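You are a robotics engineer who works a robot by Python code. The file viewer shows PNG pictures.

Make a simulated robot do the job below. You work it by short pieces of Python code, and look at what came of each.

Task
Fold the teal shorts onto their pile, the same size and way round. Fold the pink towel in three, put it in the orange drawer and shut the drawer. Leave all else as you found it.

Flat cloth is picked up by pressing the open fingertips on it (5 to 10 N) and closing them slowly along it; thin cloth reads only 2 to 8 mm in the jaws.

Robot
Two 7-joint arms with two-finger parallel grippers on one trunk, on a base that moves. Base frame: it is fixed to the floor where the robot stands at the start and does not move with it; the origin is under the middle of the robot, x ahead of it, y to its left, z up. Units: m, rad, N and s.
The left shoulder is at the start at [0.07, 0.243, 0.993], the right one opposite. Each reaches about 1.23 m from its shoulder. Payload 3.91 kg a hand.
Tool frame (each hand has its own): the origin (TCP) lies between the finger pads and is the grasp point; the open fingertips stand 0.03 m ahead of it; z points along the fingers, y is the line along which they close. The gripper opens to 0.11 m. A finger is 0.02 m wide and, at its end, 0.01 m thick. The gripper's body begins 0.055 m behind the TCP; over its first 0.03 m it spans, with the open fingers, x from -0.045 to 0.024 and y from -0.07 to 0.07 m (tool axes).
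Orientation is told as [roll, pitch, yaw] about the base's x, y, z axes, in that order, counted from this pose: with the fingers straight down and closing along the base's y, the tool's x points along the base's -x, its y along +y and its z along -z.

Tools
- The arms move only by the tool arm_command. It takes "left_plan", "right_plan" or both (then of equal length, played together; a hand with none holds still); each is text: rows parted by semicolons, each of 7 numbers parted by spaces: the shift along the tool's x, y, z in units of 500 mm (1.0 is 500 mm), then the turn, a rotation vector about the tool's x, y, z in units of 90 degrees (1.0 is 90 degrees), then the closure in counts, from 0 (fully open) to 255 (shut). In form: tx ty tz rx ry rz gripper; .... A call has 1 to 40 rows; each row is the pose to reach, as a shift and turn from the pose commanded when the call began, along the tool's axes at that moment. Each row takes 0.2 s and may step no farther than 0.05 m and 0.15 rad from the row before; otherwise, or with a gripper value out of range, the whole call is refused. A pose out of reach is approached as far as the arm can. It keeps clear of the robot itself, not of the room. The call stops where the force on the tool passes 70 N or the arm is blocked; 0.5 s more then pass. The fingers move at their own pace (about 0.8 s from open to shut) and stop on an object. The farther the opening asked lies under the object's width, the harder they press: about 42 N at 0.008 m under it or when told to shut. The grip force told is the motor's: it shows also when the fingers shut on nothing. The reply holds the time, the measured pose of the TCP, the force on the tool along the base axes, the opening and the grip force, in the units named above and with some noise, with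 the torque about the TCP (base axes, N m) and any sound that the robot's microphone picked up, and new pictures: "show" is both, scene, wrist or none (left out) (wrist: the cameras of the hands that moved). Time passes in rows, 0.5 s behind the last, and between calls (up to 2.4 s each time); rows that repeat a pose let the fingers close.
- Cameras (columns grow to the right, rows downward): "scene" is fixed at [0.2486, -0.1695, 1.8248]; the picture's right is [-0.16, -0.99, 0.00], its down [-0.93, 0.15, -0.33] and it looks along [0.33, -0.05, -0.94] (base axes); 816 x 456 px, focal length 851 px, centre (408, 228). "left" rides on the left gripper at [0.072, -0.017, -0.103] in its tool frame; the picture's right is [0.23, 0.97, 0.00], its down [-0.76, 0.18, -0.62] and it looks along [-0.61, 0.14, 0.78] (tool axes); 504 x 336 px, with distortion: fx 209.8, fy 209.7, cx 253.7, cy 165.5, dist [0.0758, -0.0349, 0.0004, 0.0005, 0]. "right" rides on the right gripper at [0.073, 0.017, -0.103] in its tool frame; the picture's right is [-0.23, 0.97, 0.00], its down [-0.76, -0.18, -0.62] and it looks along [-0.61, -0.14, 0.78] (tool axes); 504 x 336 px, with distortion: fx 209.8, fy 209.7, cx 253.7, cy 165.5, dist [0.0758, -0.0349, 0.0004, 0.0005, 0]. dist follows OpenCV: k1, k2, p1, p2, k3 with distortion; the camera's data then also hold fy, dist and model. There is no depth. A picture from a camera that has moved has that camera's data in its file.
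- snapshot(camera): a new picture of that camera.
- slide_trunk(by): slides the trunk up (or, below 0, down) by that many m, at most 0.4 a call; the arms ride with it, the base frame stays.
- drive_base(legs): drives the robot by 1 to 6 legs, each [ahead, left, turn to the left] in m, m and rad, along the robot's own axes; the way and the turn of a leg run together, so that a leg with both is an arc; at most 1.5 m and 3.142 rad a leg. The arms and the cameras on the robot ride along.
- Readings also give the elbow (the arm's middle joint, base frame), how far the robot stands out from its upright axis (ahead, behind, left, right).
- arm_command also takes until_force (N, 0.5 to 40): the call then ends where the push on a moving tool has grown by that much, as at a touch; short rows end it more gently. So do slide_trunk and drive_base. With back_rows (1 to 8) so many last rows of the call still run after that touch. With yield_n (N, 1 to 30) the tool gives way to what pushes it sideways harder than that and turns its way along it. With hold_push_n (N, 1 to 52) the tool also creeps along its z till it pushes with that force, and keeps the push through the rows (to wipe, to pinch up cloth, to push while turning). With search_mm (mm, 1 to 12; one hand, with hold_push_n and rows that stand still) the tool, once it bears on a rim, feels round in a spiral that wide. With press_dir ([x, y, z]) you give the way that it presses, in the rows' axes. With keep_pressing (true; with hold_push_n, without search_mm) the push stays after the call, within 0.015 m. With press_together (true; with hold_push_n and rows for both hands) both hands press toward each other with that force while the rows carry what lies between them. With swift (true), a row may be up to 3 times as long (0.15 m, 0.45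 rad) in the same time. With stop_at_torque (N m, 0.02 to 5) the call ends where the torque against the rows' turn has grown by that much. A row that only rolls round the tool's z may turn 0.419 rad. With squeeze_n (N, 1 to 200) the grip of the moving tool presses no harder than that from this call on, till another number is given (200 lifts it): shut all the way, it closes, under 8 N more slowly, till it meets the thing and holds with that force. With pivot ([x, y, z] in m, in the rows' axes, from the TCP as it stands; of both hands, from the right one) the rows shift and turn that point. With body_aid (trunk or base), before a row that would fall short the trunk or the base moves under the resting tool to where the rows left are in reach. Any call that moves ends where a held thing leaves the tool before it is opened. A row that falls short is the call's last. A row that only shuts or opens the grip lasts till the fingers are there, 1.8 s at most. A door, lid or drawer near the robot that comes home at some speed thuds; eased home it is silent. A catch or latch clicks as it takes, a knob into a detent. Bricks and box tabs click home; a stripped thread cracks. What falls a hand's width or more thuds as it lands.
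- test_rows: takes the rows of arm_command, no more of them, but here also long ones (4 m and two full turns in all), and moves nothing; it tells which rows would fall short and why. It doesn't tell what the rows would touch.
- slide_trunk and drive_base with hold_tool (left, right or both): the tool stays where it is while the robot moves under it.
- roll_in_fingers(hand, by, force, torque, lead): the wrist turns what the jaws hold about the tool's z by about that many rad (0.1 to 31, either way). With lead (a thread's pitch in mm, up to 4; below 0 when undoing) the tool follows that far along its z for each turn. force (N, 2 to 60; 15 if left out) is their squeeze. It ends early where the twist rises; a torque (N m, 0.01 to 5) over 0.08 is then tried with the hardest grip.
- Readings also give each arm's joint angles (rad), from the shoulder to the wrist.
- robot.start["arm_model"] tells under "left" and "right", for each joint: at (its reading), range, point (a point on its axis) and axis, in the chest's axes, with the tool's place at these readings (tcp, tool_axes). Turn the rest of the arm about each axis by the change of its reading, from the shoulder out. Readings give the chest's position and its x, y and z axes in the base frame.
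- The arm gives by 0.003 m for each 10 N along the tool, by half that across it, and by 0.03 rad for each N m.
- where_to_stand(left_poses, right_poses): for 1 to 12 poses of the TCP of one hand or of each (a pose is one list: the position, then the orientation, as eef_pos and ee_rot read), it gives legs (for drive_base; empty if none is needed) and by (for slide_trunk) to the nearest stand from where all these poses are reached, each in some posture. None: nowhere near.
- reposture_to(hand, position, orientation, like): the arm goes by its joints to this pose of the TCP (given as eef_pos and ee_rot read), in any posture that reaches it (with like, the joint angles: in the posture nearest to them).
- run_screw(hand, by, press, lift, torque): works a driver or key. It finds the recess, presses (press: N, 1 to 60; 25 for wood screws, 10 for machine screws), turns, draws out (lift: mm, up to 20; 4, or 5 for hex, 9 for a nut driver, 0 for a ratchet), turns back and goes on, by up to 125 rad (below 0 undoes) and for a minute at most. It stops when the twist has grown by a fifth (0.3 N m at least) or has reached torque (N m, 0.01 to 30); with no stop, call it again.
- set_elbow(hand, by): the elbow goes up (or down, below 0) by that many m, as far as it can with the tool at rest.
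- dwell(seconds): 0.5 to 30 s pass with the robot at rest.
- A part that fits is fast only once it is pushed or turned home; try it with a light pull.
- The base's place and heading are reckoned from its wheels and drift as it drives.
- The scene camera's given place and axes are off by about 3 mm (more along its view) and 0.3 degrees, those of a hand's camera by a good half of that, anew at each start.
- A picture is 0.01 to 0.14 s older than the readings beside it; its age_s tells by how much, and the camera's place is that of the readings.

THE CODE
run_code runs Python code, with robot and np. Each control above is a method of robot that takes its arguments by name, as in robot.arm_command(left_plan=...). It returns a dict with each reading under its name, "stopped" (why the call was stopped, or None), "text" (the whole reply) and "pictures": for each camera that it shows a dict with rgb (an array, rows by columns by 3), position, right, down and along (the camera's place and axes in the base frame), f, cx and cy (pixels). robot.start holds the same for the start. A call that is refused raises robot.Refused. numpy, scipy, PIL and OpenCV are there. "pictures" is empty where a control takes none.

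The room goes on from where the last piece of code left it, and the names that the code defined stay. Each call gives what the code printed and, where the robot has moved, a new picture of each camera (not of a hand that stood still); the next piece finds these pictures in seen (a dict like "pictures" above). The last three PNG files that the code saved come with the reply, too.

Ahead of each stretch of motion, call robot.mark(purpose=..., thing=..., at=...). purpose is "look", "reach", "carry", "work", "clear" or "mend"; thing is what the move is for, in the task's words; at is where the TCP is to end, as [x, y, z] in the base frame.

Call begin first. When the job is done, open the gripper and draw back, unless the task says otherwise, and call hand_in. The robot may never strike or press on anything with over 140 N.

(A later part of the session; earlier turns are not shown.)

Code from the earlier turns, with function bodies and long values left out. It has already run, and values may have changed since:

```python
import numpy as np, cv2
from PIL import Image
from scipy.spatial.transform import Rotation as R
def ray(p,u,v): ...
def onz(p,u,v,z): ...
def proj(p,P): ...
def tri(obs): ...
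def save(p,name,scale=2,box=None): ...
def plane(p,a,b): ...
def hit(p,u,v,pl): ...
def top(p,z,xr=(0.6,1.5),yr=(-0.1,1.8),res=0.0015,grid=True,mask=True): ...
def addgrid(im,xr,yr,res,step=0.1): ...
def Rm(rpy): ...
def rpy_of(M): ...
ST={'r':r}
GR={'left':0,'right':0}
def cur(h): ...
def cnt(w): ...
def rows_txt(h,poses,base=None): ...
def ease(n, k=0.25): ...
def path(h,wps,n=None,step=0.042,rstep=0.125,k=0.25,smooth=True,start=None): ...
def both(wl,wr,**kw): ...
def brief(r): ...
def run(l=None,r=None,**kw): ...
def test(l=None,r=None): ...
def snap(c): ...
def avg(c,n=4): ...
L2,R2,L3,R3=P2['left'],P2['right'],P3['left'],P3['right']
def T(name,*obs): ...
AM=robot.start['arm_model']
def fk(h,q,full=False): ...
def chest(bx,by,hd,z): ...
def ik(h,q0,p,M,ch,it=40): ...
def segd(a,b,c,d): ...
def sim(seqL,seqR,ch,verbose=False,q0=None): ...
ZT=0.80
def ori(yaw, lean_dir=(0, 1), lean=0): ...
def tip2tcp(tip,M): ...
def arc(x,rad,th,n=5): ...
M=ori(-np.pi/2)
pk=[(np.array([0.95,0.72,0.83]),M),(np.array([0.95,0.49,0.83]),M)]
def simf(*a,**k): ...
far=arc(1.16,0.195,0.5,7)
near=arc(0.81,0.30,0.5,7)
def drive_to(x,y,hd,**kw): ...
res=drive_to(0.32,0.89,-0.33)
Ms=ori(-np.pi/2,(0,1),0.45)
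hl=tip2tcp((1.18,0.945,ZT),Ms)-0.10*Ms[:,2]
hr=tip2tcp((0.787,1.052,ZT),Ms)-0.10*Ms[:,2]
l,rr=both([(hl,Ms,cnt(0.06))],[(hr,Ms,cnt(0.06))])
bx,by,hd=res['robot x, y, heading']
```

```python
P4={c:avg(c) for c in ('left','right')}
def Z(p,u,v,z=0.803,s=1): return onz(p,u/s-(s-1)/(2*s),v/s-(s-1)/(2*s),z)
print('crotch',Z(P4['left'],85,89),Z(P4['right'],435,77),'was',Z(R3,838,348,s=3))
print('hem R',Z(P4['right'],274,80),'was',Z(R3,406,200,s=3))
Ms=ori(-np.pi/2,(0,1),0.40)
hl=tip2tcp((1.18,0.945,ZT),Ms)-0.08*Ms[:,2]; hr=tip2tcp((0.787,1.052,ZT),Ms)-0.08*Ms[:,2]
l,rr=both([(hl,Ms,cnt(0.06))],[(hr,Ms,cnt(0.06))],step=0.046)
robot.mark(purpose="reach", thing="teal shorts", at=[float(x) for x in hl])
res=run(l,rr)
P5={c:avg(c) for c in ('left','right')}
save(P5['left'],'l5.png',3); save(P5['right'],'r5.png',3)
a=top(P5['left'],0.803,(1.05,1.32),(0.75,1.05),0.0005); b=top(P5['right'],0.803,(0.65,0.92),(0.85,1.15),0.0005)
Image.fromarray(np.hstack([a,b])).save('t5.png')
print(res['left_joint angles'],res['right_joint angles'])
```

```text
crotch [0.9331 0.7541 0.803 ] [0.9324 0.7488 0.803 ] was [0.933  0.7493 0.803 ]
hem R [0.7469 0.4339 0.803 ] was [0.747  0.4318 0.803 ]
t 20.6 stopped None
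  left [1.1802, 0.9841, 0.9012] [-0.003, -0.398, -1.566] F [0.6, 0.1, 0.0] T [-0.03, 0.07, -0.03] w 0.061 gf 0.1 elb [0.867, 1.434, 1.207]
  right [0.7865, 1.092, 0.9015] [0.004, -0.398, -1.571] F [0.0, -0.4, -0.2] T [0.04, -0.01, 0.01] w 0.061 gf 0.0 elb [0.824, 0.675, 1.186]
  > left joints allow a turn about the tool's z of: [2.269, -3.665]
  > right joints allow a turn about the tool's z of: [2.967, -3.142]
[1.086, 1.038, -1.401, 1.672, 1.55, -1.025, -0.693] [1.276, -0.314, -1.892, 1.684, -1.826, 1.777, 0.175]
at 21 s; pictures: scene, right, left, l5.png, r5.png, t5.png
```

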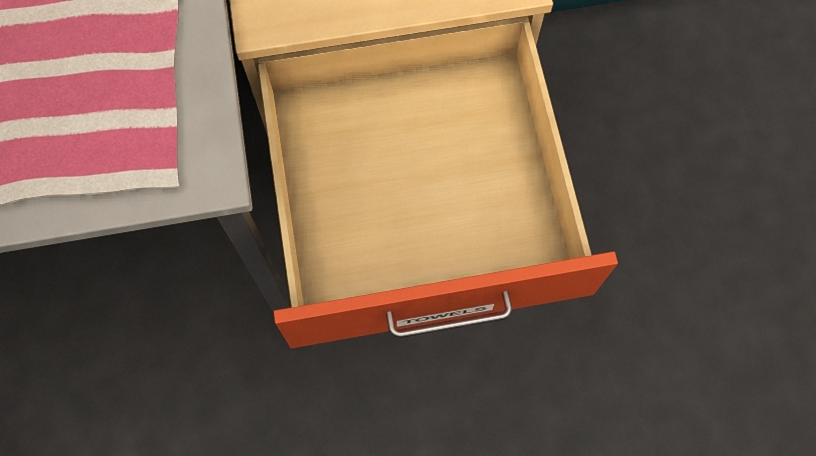

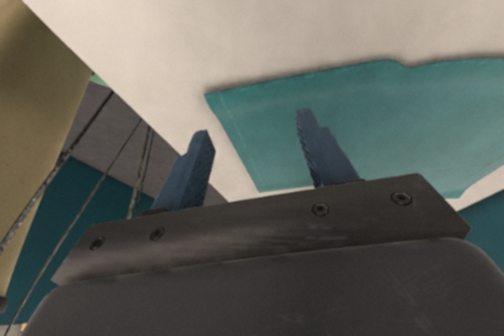

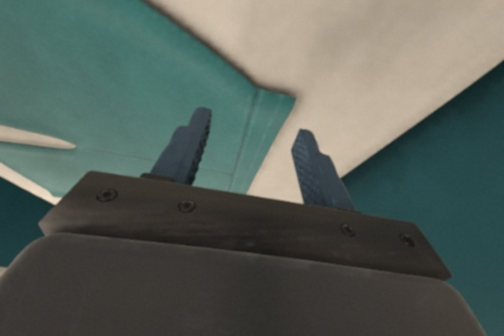

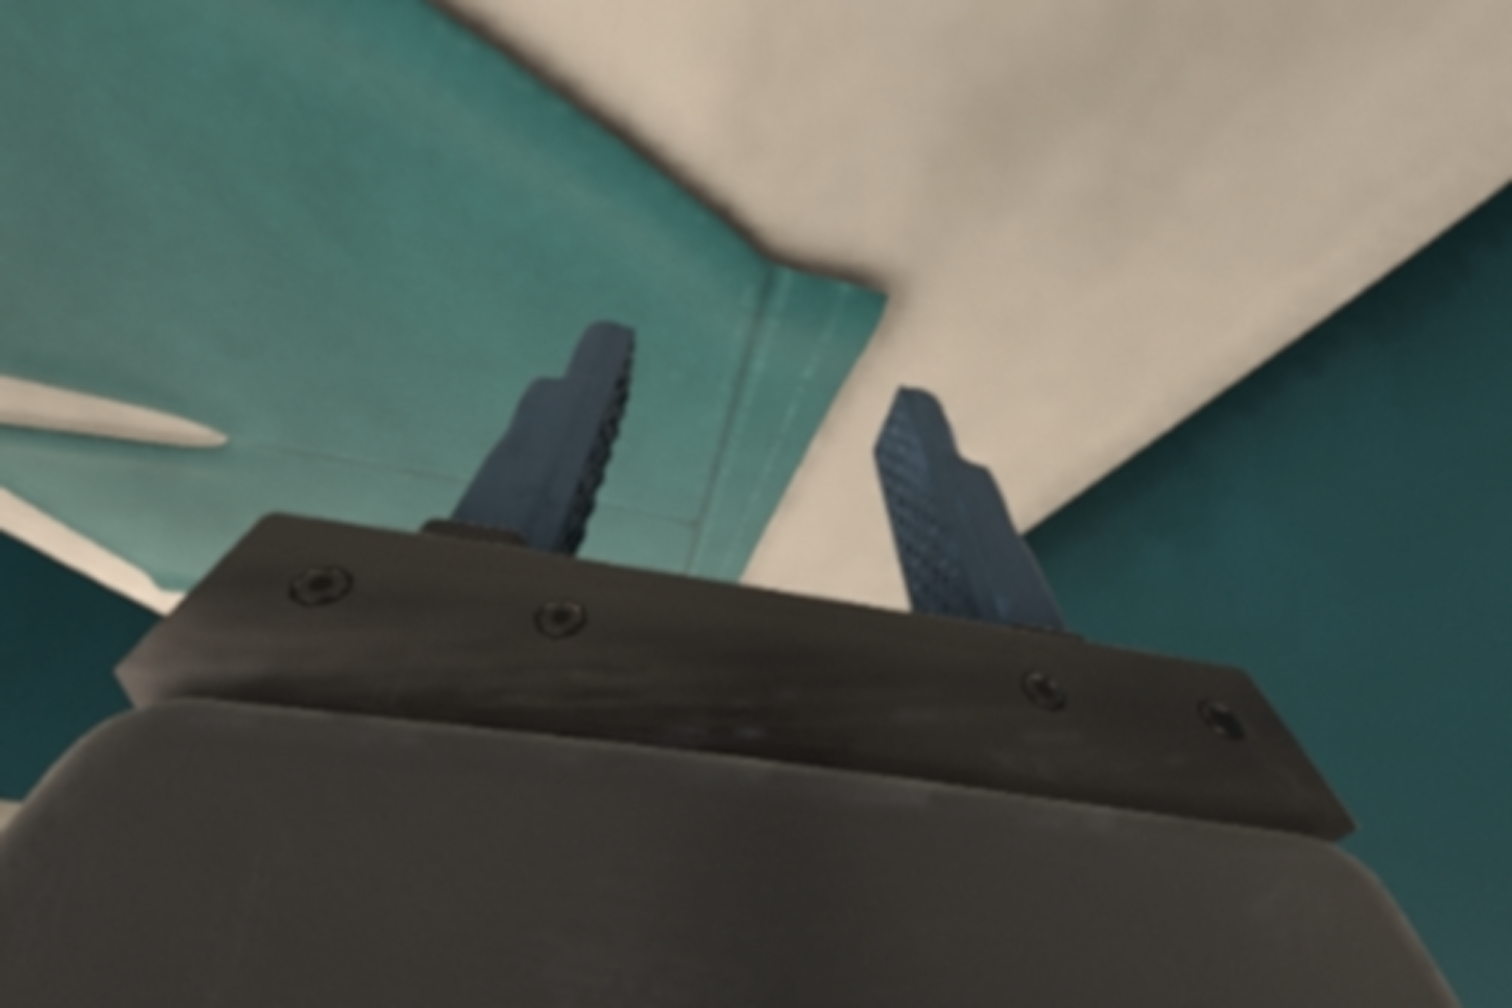

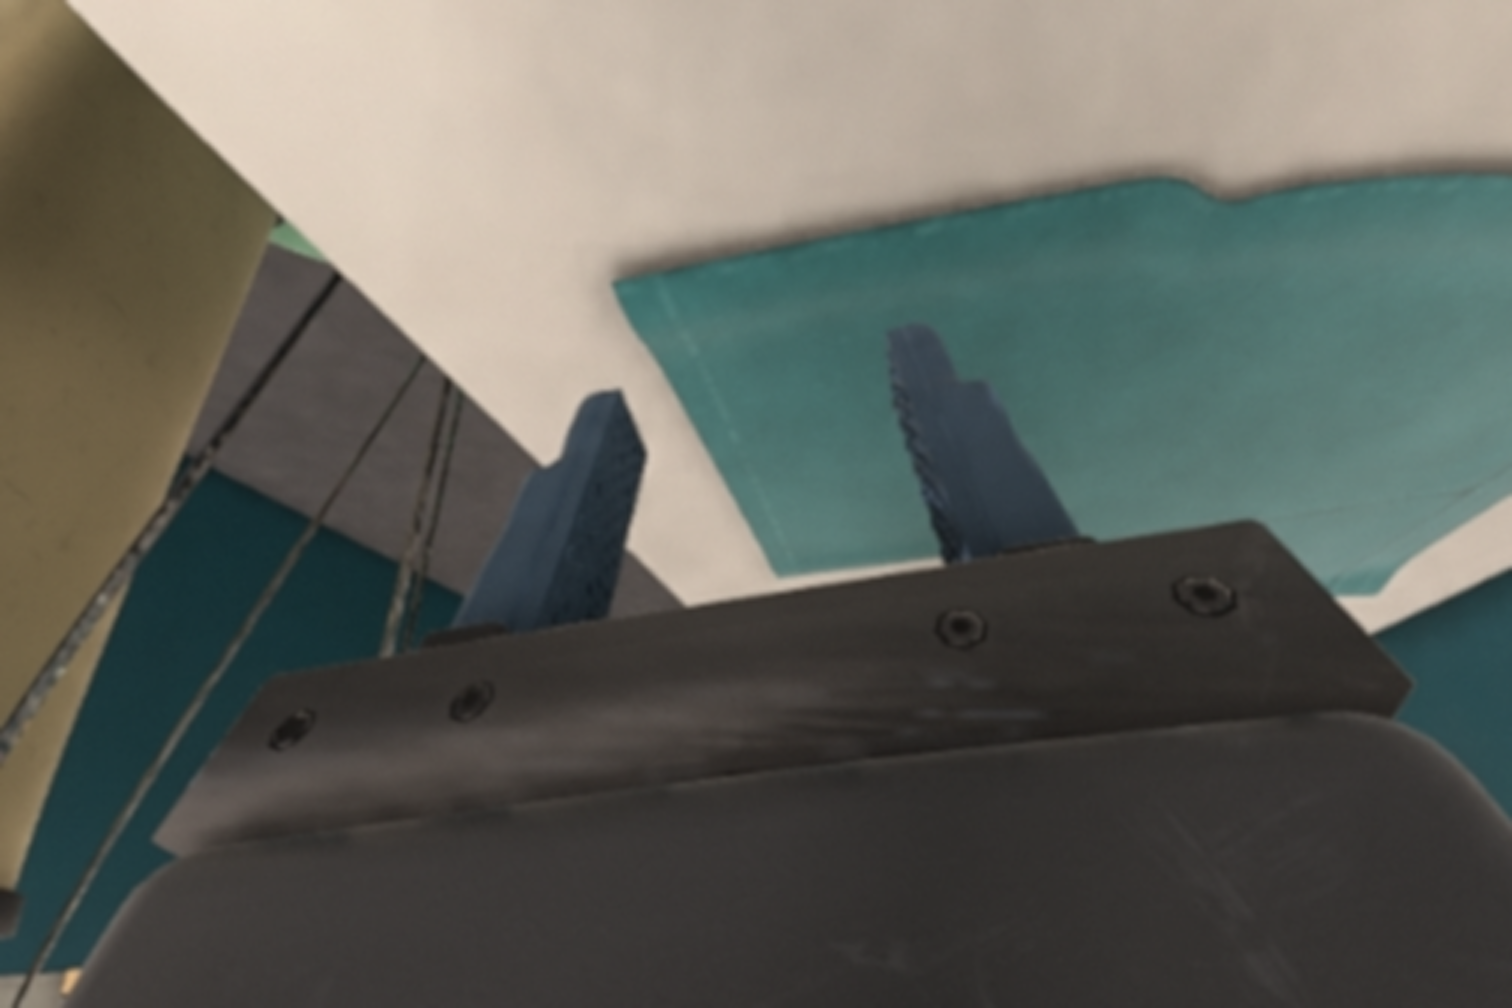

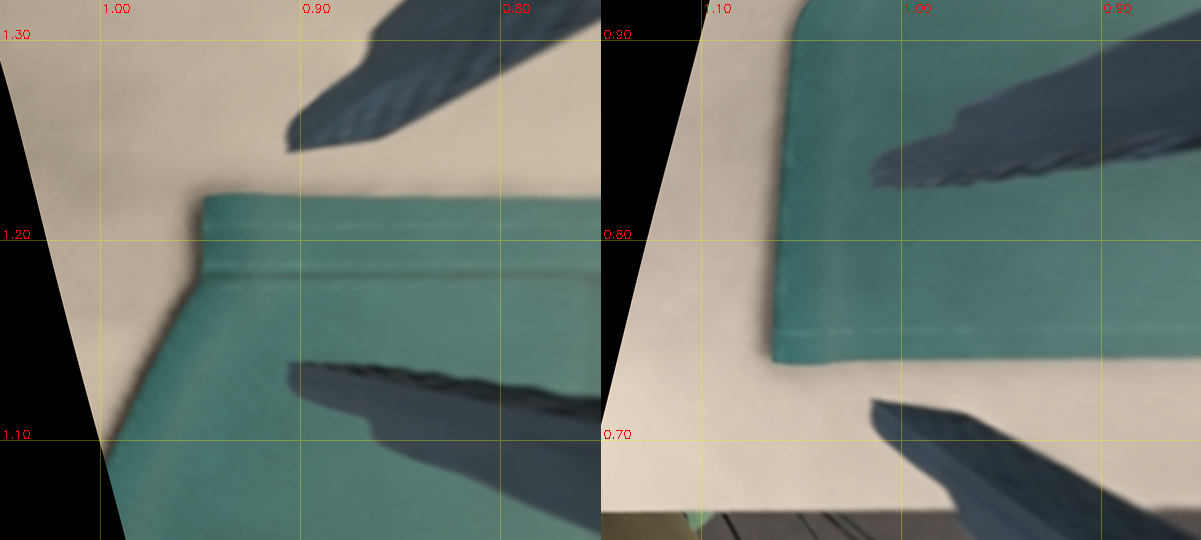

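```python
T('waist L',(L2,576,473),(L3,82,599),(R2,1465,340),(P5['left'],888,294))
tl=tip2tcp((1.178,0.931,0.824),Ms); tr=tip2tcp((0.786,1.044,0.824),Ms)
l,rr=both([(tl,Ms,None)],[(tr,Ms,None)],n=5)
robot.mark(purpose="reach", thing="teal shorts", at=[float(x) for x in tl])
res=run(l,rr)
def still(h,n,g=None):
    p,M=cur(h); return [(p,M,GR[h] if g is None else g)]*n
pd=[float(x) for x in Ms.T@np.array([0,0,-1.])]
res=run(still('left',8),still('right',8),hold_push_n=7,press_dir=pd)
def tip(h):
    p,M=cur(h); return p+0.03*M[:,2]
print(tip('left'),tip('right'))
```

```text
waist L [1.2205 0.9524 0.8086] [[0.3, 0.6], [-0.5, 0.9], [-0.7, -1.9], [0.3, 0.8]]
t 22.1 stopped None
  left [1.1779, 0.9431, 0.8521] [0.002, -0.4, -1.578] F [-0.2, 0.3, 0.1] T [-0.04, -0.03, 0.02] w 0.061 gf 0.1 elb [0.882, 1.401, 1.178]
  right [0.786, 1.0552, 0.8518] [-0.003, -0.398, -1.567] F [0.0, -0.6, -0.2] T [0.07, 0.0, 0.0] w 0.061 gf 0.1 elb [0.817, 0.645, 1.163]
  > left joints allow a turn about the tool's z of: [2.269, -3.665]
  > right joints allow a turn about the tool's z of: [2.967, -3.142]
t 24.4 stopped None
  left [1.1777, 0.9424, 0.8336] [0.005, -0.405, -1.581] F [-0.4, 0.0, 6.8] T [0.02, -0.02, -0.02] w 0.0598 gf 0.1 elb [0.881, 1.397, 1.169]
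  right [0.7855, 1.0552, 0.8349] [-0.005, -0.4, -1.567] F [0.5, -0.3, 0.1] T [0.03, 0.07, -0.01] w 0.06 gf 0.0 elb [0.814, 0.648, 1.155]
  > left joints allow a turn about the tool's z of: [2.269, -3.665]
  > right joints allow a turn about the tool's z of: [2.967, -3.142]
[1.1777 0.9306 0.806 ] [0.7854 1.0435 0.8073]
at 24 s; pictures: scene, right, left
```

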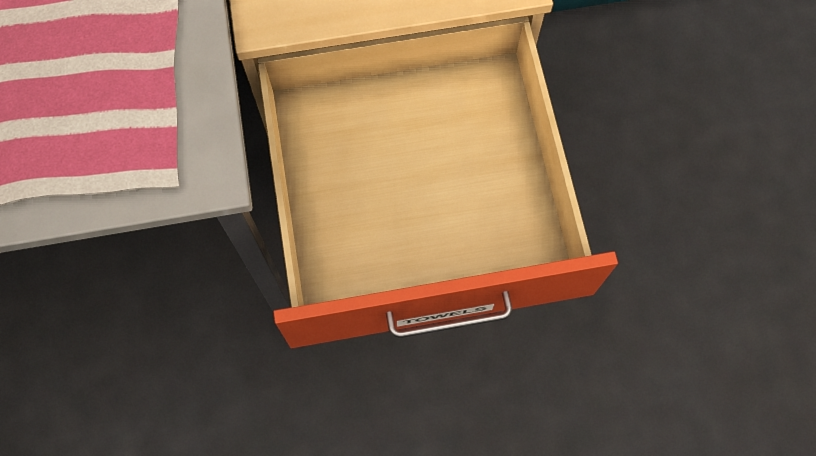

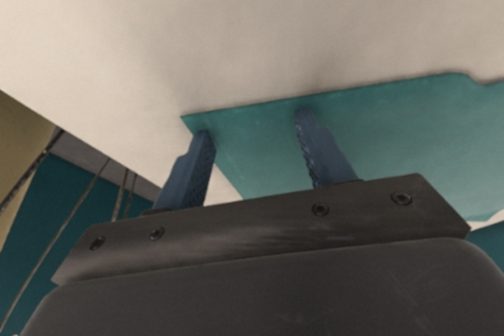

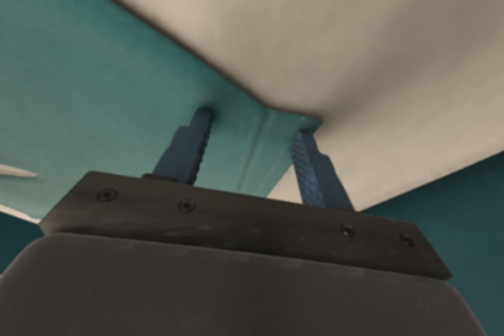

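```python
res=run(None,still('right',4),hold_push_n=7,press_dir=pd)
print(tip('left'),tip('right'))
```

```text
t 25.4 stopped None
  left [1.1777, 0.9424, 0.8336] [0.007, -0.405, -1.581] F [-0.3, 0.0, 6.7] T [0.01, -0.03, -0.02] w 0.0598 gf 0.1 elb [0.881, 1.396, 1.169]
  right [0.7854, 1.0553, 0.8336] [-0.007, -0.401, -1.567] F [0.2, -0.9, 7.2] T [-0.03, 0.06, 0.0] w 0.0598 gf 0.0 elb [0.814, 0.648, 1.154]
  > right joints allow a turn about the tool's z of: [2.967, -3.142]
[1.1778 0.9306 0.806 ] [0.7852 1.0436 0.806 ]
at 25 s; pictures: scene
```

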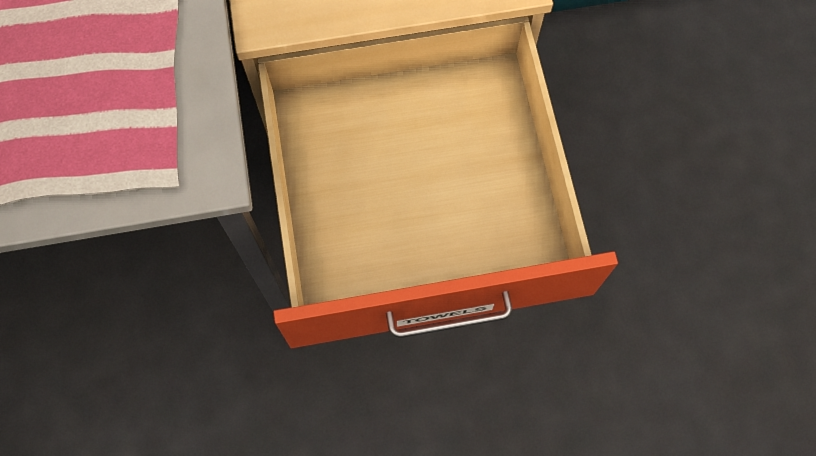

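```python
def close_rows(h,w0,shift,dw=0.006):
    p,M=cur(h); ws=list(np.arange(w0-dw,0.0115,-dw))+[0,0,0]
    return [(p+np.array(shift)*(1-max(w,0.004)/w0),M,cnt(w)) for w in ws]
robot.mark(purpose="reach", thing="teal shorts", at=[1.149,0.942,0.834])
res=run(close_rows('left',0.06,(-0.029,0,0)),close_rows('right',0.06,(0.029,0,0)),hold_push_n=7,press_dir=pd)
print(tip('left'),tip('right'))
def look2(name,sc=2):
    P={c:avg(c,2) for c in ('left','right')}
    save(P['left'],name+'_l.png',3); save(P['right'],name+'_r.png',3); return P
P6=look2('p6')
```

```text
t 28.1 stopped None
  left [1.1518, 0.9424, 0.8337] [0.009, -0.403, -1.581] F [1.3, 0.4, 7.9] T [-0.07, -0.05, -0.02] w 0.0044 gf 41.7 elb [0.873, 1.408, 1.17]
  right [0.8121, 1.0561, 0.8339] [-0.009, -0.398, -1.567] F [-1.4, 0.2, 6.6] T [-0.02, 0.13, -0.04] w 0.0046 gf 41.6 elb [0.816, 0.649, 1.16]
  > left joints allow a turn about the tool's z of: [2.269, -3.665]
  > right joints allow a turn about the tool's z of: [2.967, -3.142]
[1.1519 0.9306 0.8061] [0.8119 1.0445 0.8062]
at 28 s; pictures: scene, right, left, p6_l.png, p6_r.png
```

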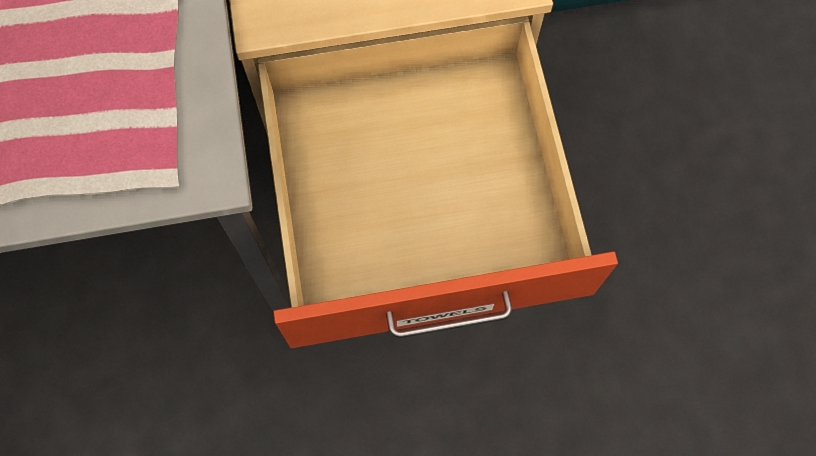

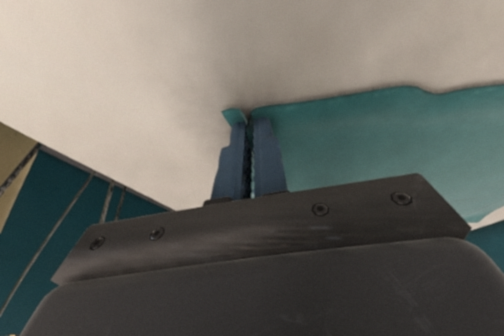

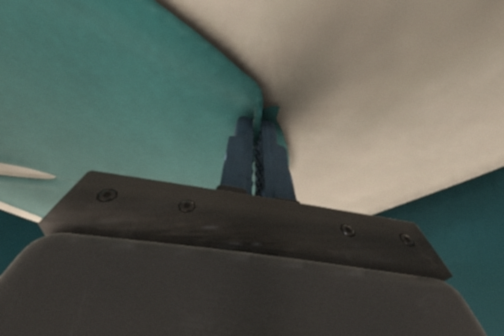

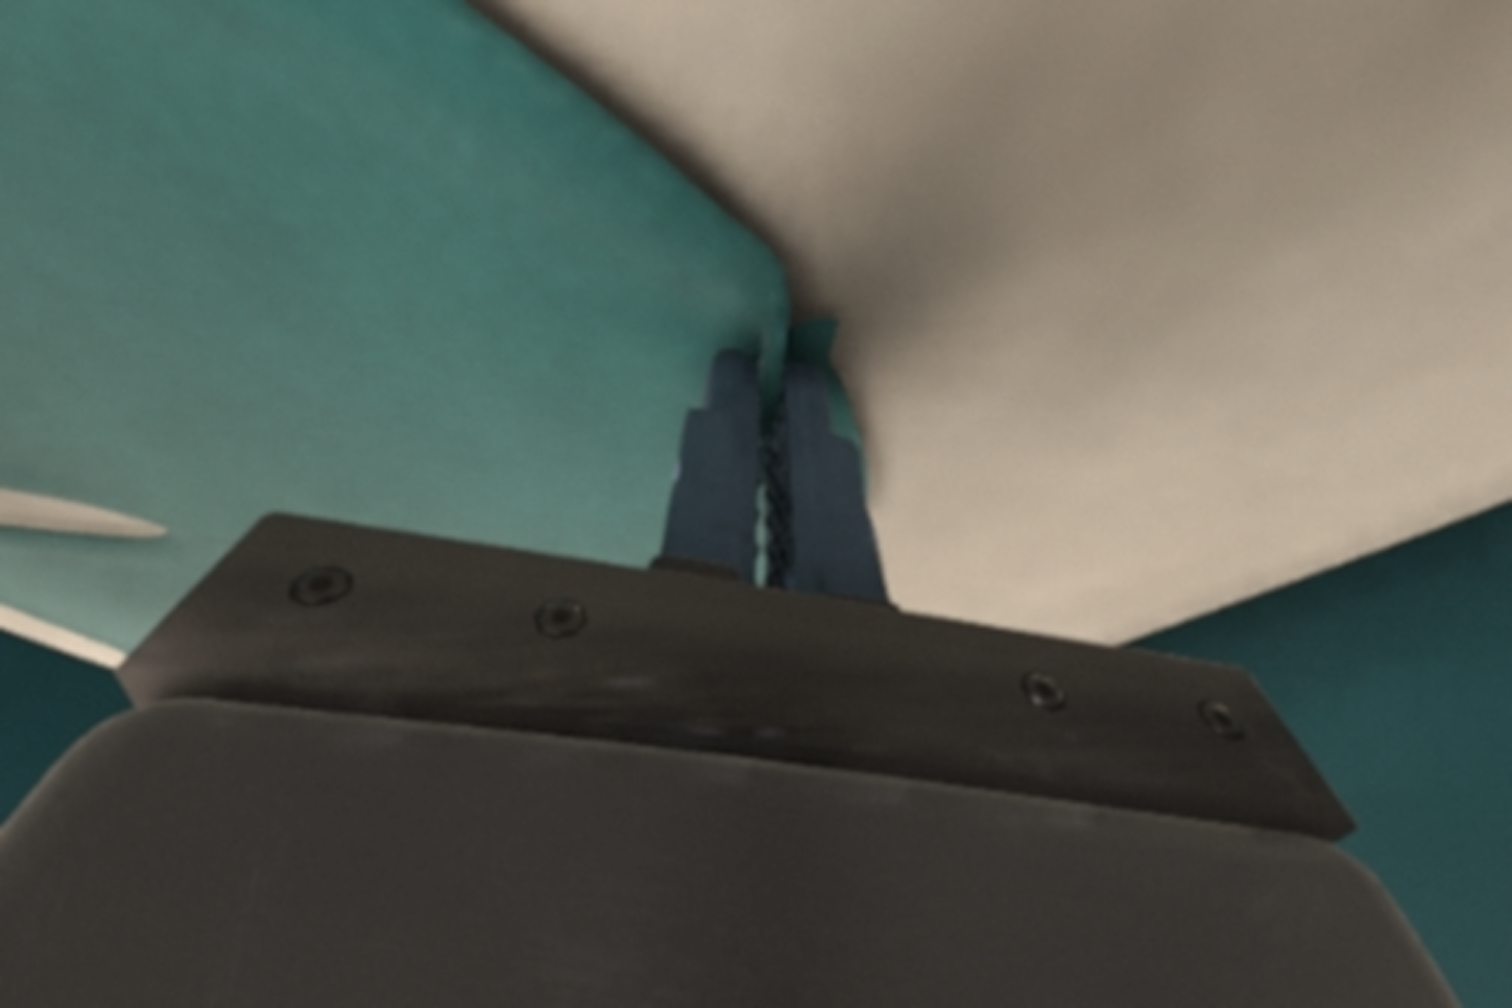

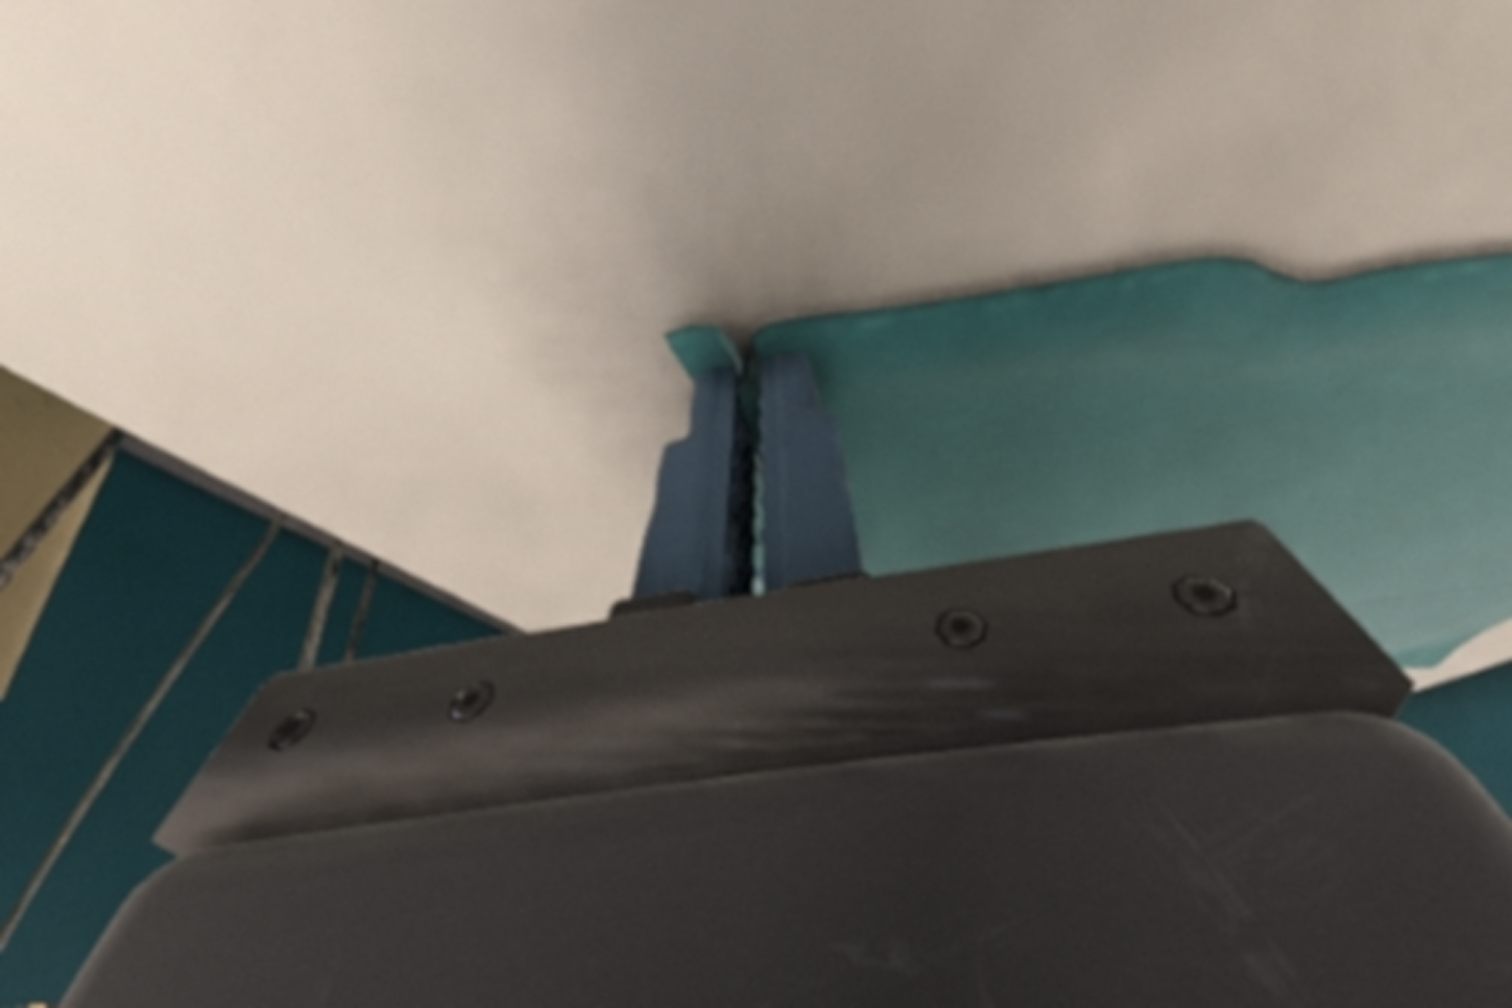

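```python
def fold_curve(a,b,h,n=200,p=1.5):
    a=np.array(a,float);b=np.array(b,float); t=np.linspace(0,np.pi,n)
    c=np.cos(t); s=np.sin(t); rr_=1/(np.abs(c)**p+np.abs(s)**p)**(1/p)
    u=(1-c*rr_)/2; P=a+(b-a)*u[:,None]; P[:,2]+=h*s*rr_
    return P,t/np.pi
def fold_rows(a,b,h,orif,us,g=255):
    P,t=fold_curve(a,b,h); out=[]
    for u in us:
        q=np.array([np.interp(u,t,P[:,i]) for i in range(3)]); M=orif(u); out.append((tip2tcp(q,M),M,g))
    return out
aL,aR=tip('left'),tip('right')
bL=np.array([1.152,0.587,0.816]); bR=np.array([0.812,0.474,0.816])
of=lambda u: ori(-np.pi/2,(0,1),0.4-1.0*u)
us=ease(28,0.2)*0.93
l=fold_rows(aL,bL,0.160,of,us); rr=fold_rows(aR,bR,0.265,of,us)
print(max(np.linalg.norm(rr[i+1][0]-rr[i][0]) for i in range(len(rr)-1)),l[-1][0],rr[-1][0])
t=test(l+fold_rows(aL,bL,0.16,of,[1]),rr+fold_rows(aR,bR,0.265,of,[1]))
if 'every row is in reach' in t['text']:
    robot.mark(purpose="work", thing="teal shorts", at=[float(x) for x in rr[-1][0]])
    res=run(l,rr); P7=look2('p7')
```

```text
0.036111363434449976 [1.152 0.583 0.875] [0.812  0.4773 0.897 ]
every row is in reach
t 34.9 stopped None
  left [1.1518, 0.582, 0.8701] [-0.003, 0.532, -1.571] F [-0.7, 0.0, 0.0] T [-0.05, -0.01, -0.02] w 0.0044 gf 41.6 elb [0.957, 0.932, 1.194]
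  right [0.8117, 0.4757, 0.8948] [0.009, 0.525, -1.564] F [0.8, 0.2, -0.8] T [0.09, -0.04, -0.01] w 0.0044 gf 42.0 elb [0.4, 0.124, 1.208]
  > left joints allow a turn about the tool's z of: [2.618, -3.491]
  > right joints allow a turn about the tool's z of: [4.189, -1.745]
at 35 s; pictures: scene, right, left, p7_l.png, p7_r.png
```

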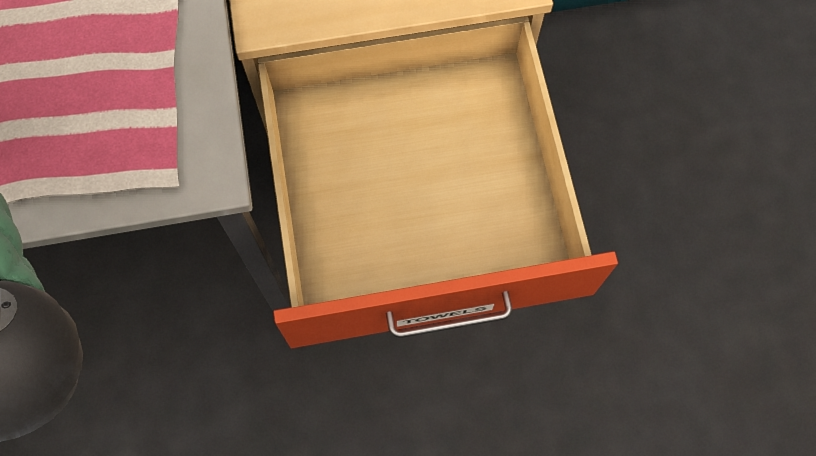

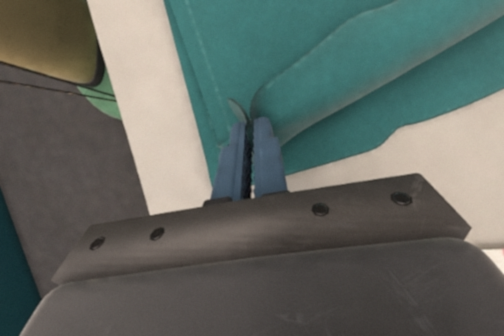

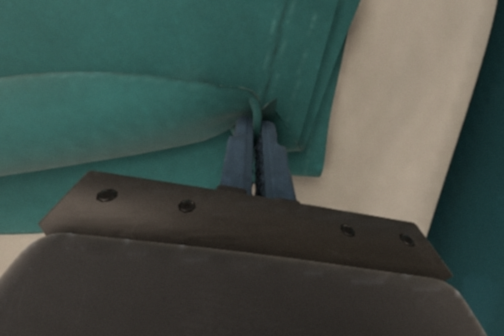

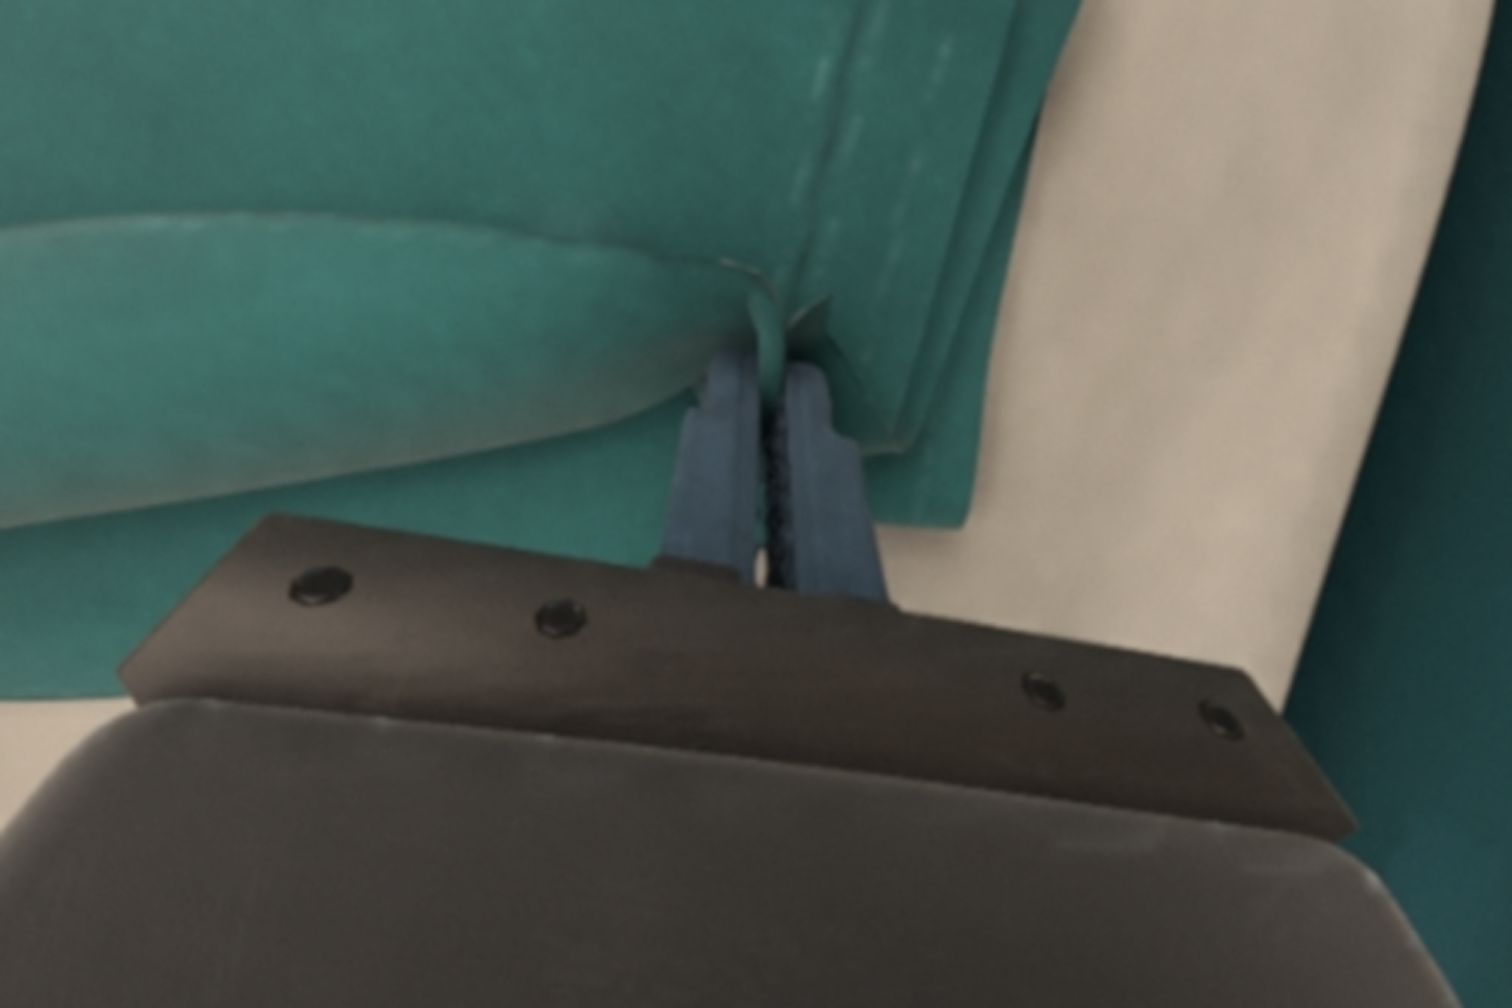

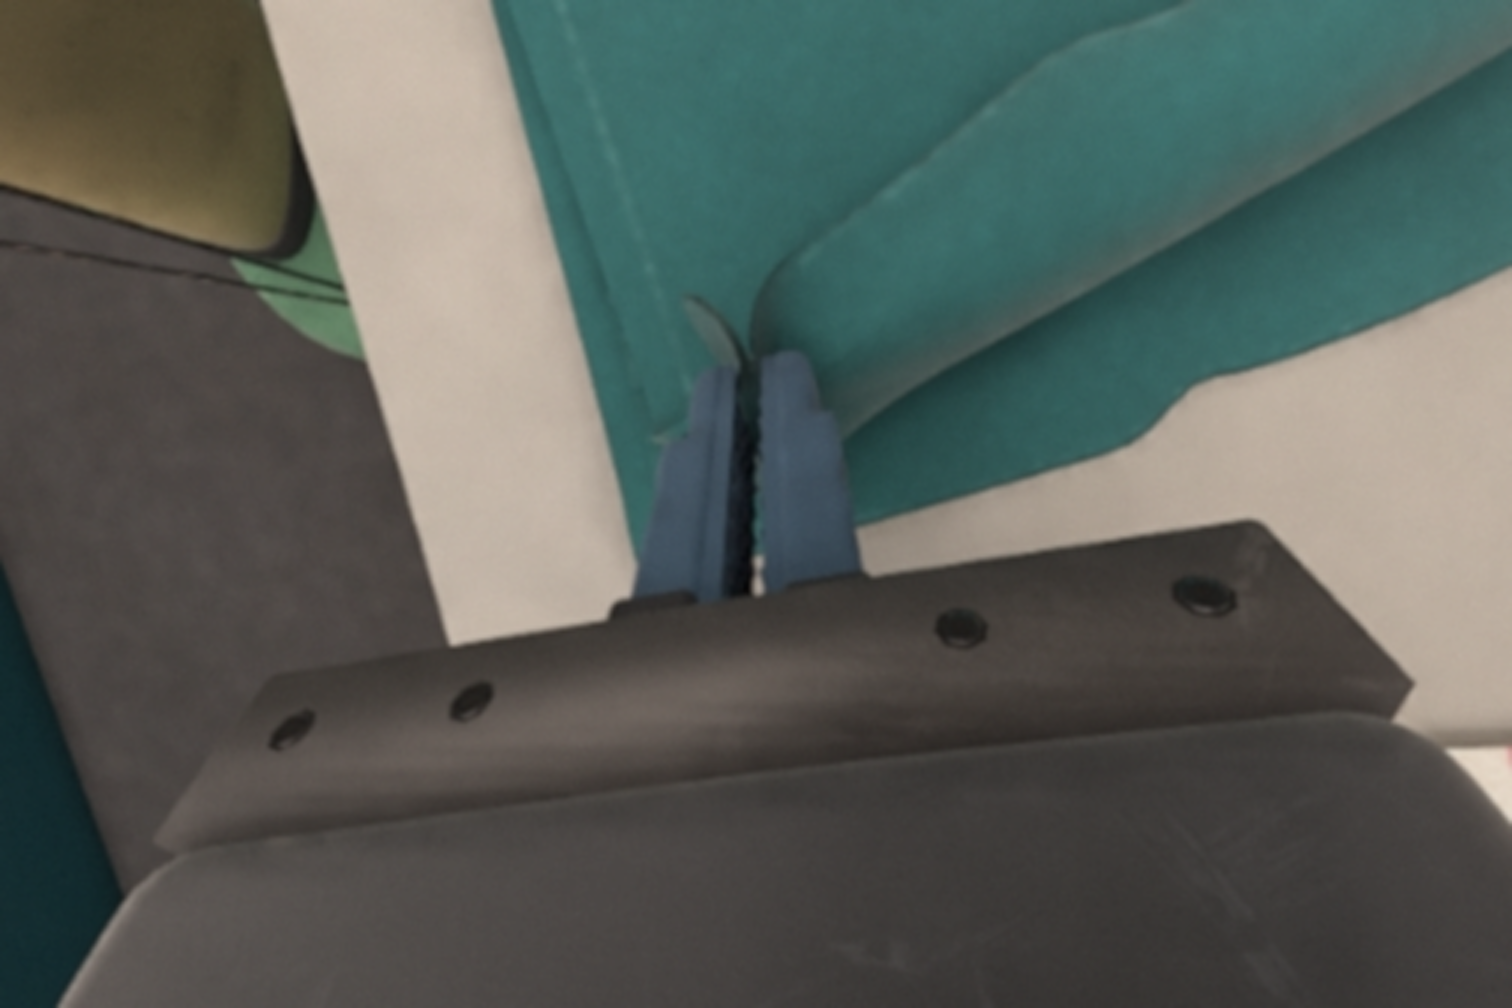

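```python
print('lower waist corner',Z(P7['left'],966,527,0.806,3),' (was 1.222,0.551)')
print('lower notch',Z(P7['right'],1195,382,0.803,3),Z(P7['right'],1135,440,0.803,3),'was',Z(R3,537,410,s=3),Z(R3,515,393,s=3))
print('lower hem',Z(P7['right'],493,0,0.803,3),Z(P7['right'],630,550,0.803,3))
print(tip('left'),tip('right'),res['left_joint angles'],res['right_joint angles'])
for lean in (-0.75,-0.9,-1.0):
    Me=ori(-np.pi/2,(0,1),lean)
    l,rr=both([(tip2tcp((1.152,0.585,0.822),Me),Me,255)],[(tip2tcp((0.812,0.470,0.822),Me),Me,255)],n=6)
    print(lean); _=test(l,rr)
```

```text
lower waist corner [1.2286 0.5704 0.806 ]  (was 1.222,0.551)
lower notch [0.9376 0.4698 0.803 ] [0.919  0.4551 0.803 ] was [0.9325 0.4656 0.803 ] [0.9131 0.4521 0.803 ]
lower hem [0.7445 0.6296 0.803 ] [0.7463 0.448  0.803 ]
[1.1517 0.5972 0.8442] [0.8119 0.4907 0.8688] [1.302, 0.072, -1.724, 0.948, 1.279, -1.777, -0.312] [1.08, 1.077, -1.539, 2.012, -1.491, 1.021, -1.114]
-0.75
every row is in reach
-0.9
every row is in reach
-1.0
left hand would fall short: row 5, 6 (row 5: the arm is stretched; short by 0.004 m and 0.035 rad; the last pose is in reach with the trunk moved by -0.05 m; with body_aid the robot looks for a place from which the rows are in reach)
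at 35 s; pictures: scene
```

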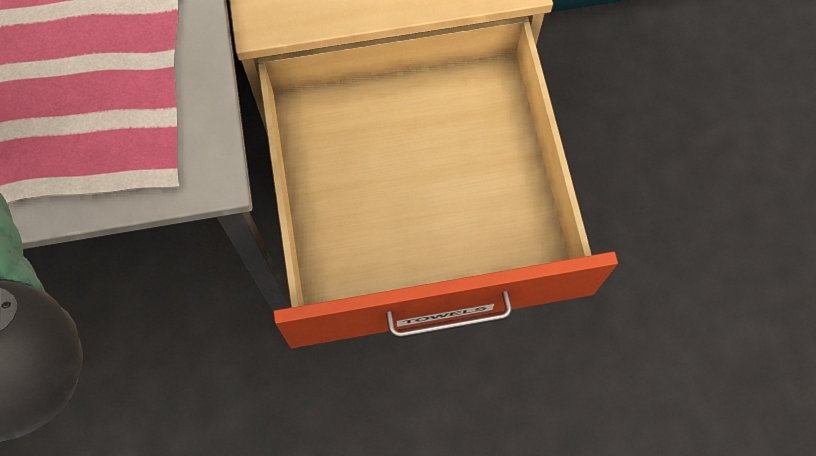

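```python
for z in (0.82,0.83,0.84):
    print(z,'curl L',[Z(P7['left'],u,v,z,3)[:2].round(3).tolist() for u,v in [(912,445),(640,415),(400,465),(0,525)]])
for z in (0.83,0.845,0.86):
    print(z,'curl R',[Z(P7['right'],u,v,z,3)[:2].round(3).tolist() for u,v in [(655,440),(860,425),(1100,285),(1511,55)]])
print('seam L',[Z(P7['left'],u,v,0.86,3)[:2].round(3).tolist() for u,v in [(720,262),(330,212),(0,228)]])
a=top(P7['left'],0.806,(0.9,1.3),(0.42,0.8),0.0006); b=top(P7['right'],0.806,(0.68,1.08),(0.38,0.76),0.0006)
Image.fromarray(np.hstack([a,b[:a.shape[0]]])).save('t7.png')
```

```text
0.82 curl L [[1.2, 0.592], [1.123, 0.586], [1.065, 0.561], [0.977, 0.529]]
0.83 curl L [[1.196, 0.592], [1.123, 0.586], [1.069, 0.562], [0.986, 0.532]]
0.84 curl L [[1.193, 0.592], [1.124, 0.586], [1.073, 0.564], [0.995, 0.536]]
0.83 curl R [[0.772, 0.485], [0.834, 0.478], [0.903, 0.503], [1.003, 0.536]]
0.845 curl R [[0.776, 0.486], [0.834, 0.479], [0.897, 0.501], [0.989, 0.532]]
0.86 curl R [[0.781, 0.486], [0.833, 0.479], [0.891, 0.5], [0.976, 0.529]]
seam L [[1.136, 0.621], [1.064, 0.613], [1.01, 0.597]]
at 35 s; pictures: t7.png
```

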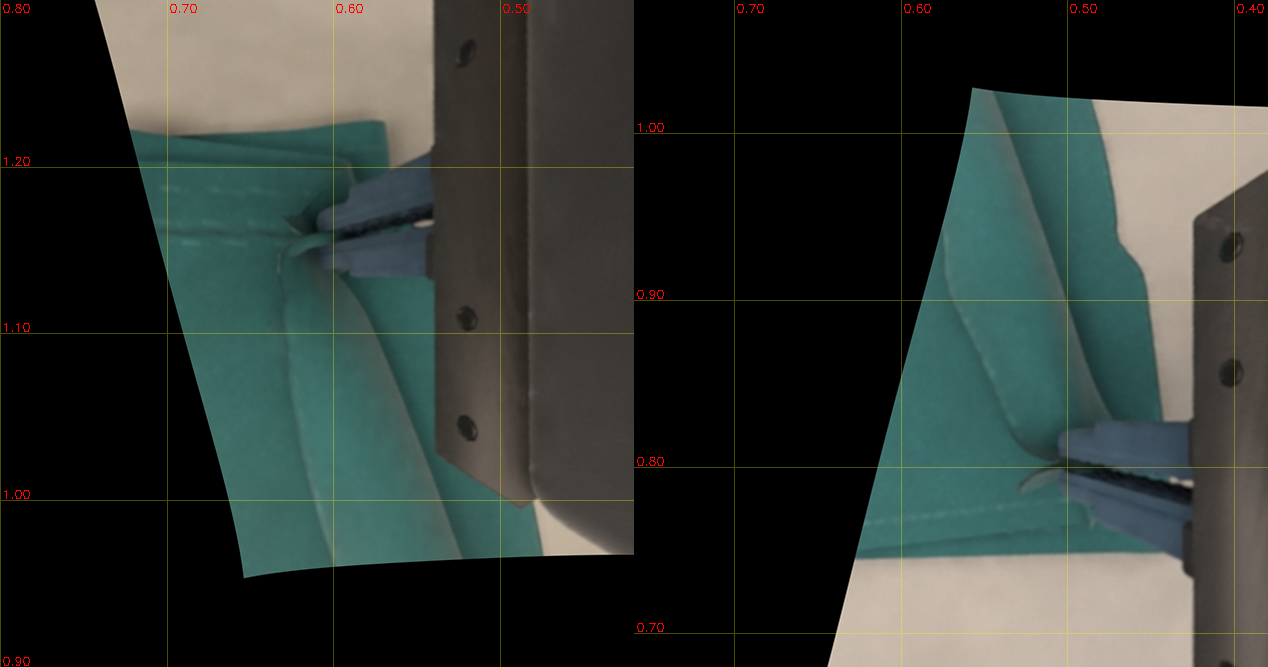

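```python
Me=ori(-np.pi/2,(0,1),-0.92)
l,rr=both([(tip2tcp((1.157,0.612,0.824),Me),Me,255)],[(tip2tcp((0.812,0.482,0.824),Me),Me,255)],n=7)
t=test(l,rr)
if 'every row is in reach' in t['text']:
    robot.mark(purpose="work", thing="teal shorts", at=[float(x) for x in rr[-1][0]])
    res=run(l,rr); P8=look2('p8')
```

```text
every row is in reach
t 37.2 stopped None
  left [1.156, 0.5884, 0.8431] [-0.003, 0.927, -1.573] F [-2.5, -1.8, 0.9] T [0.01, 0.0, 0.05] w 0.0044 gf 42.5 elb [0.898, 0.83, 1.164]
  right [0.8124, 0.4586, 0.8429] [-0.003, 0.927, -1.578] F [2.1, 0.9, 1.6] T [0.13, -0.05, -0.02] w 0.0046 gf 42.3 elb [0.378, 0.136, 1.158]
  > left joints allow a turn about the tool's z of: [2.443, -3.491]
  > right joints allow a turn about the tool's z of: [5.236, -1.396]
at 37 s; pictures: scene, right, left, p8_l.png, p8_r.png
```

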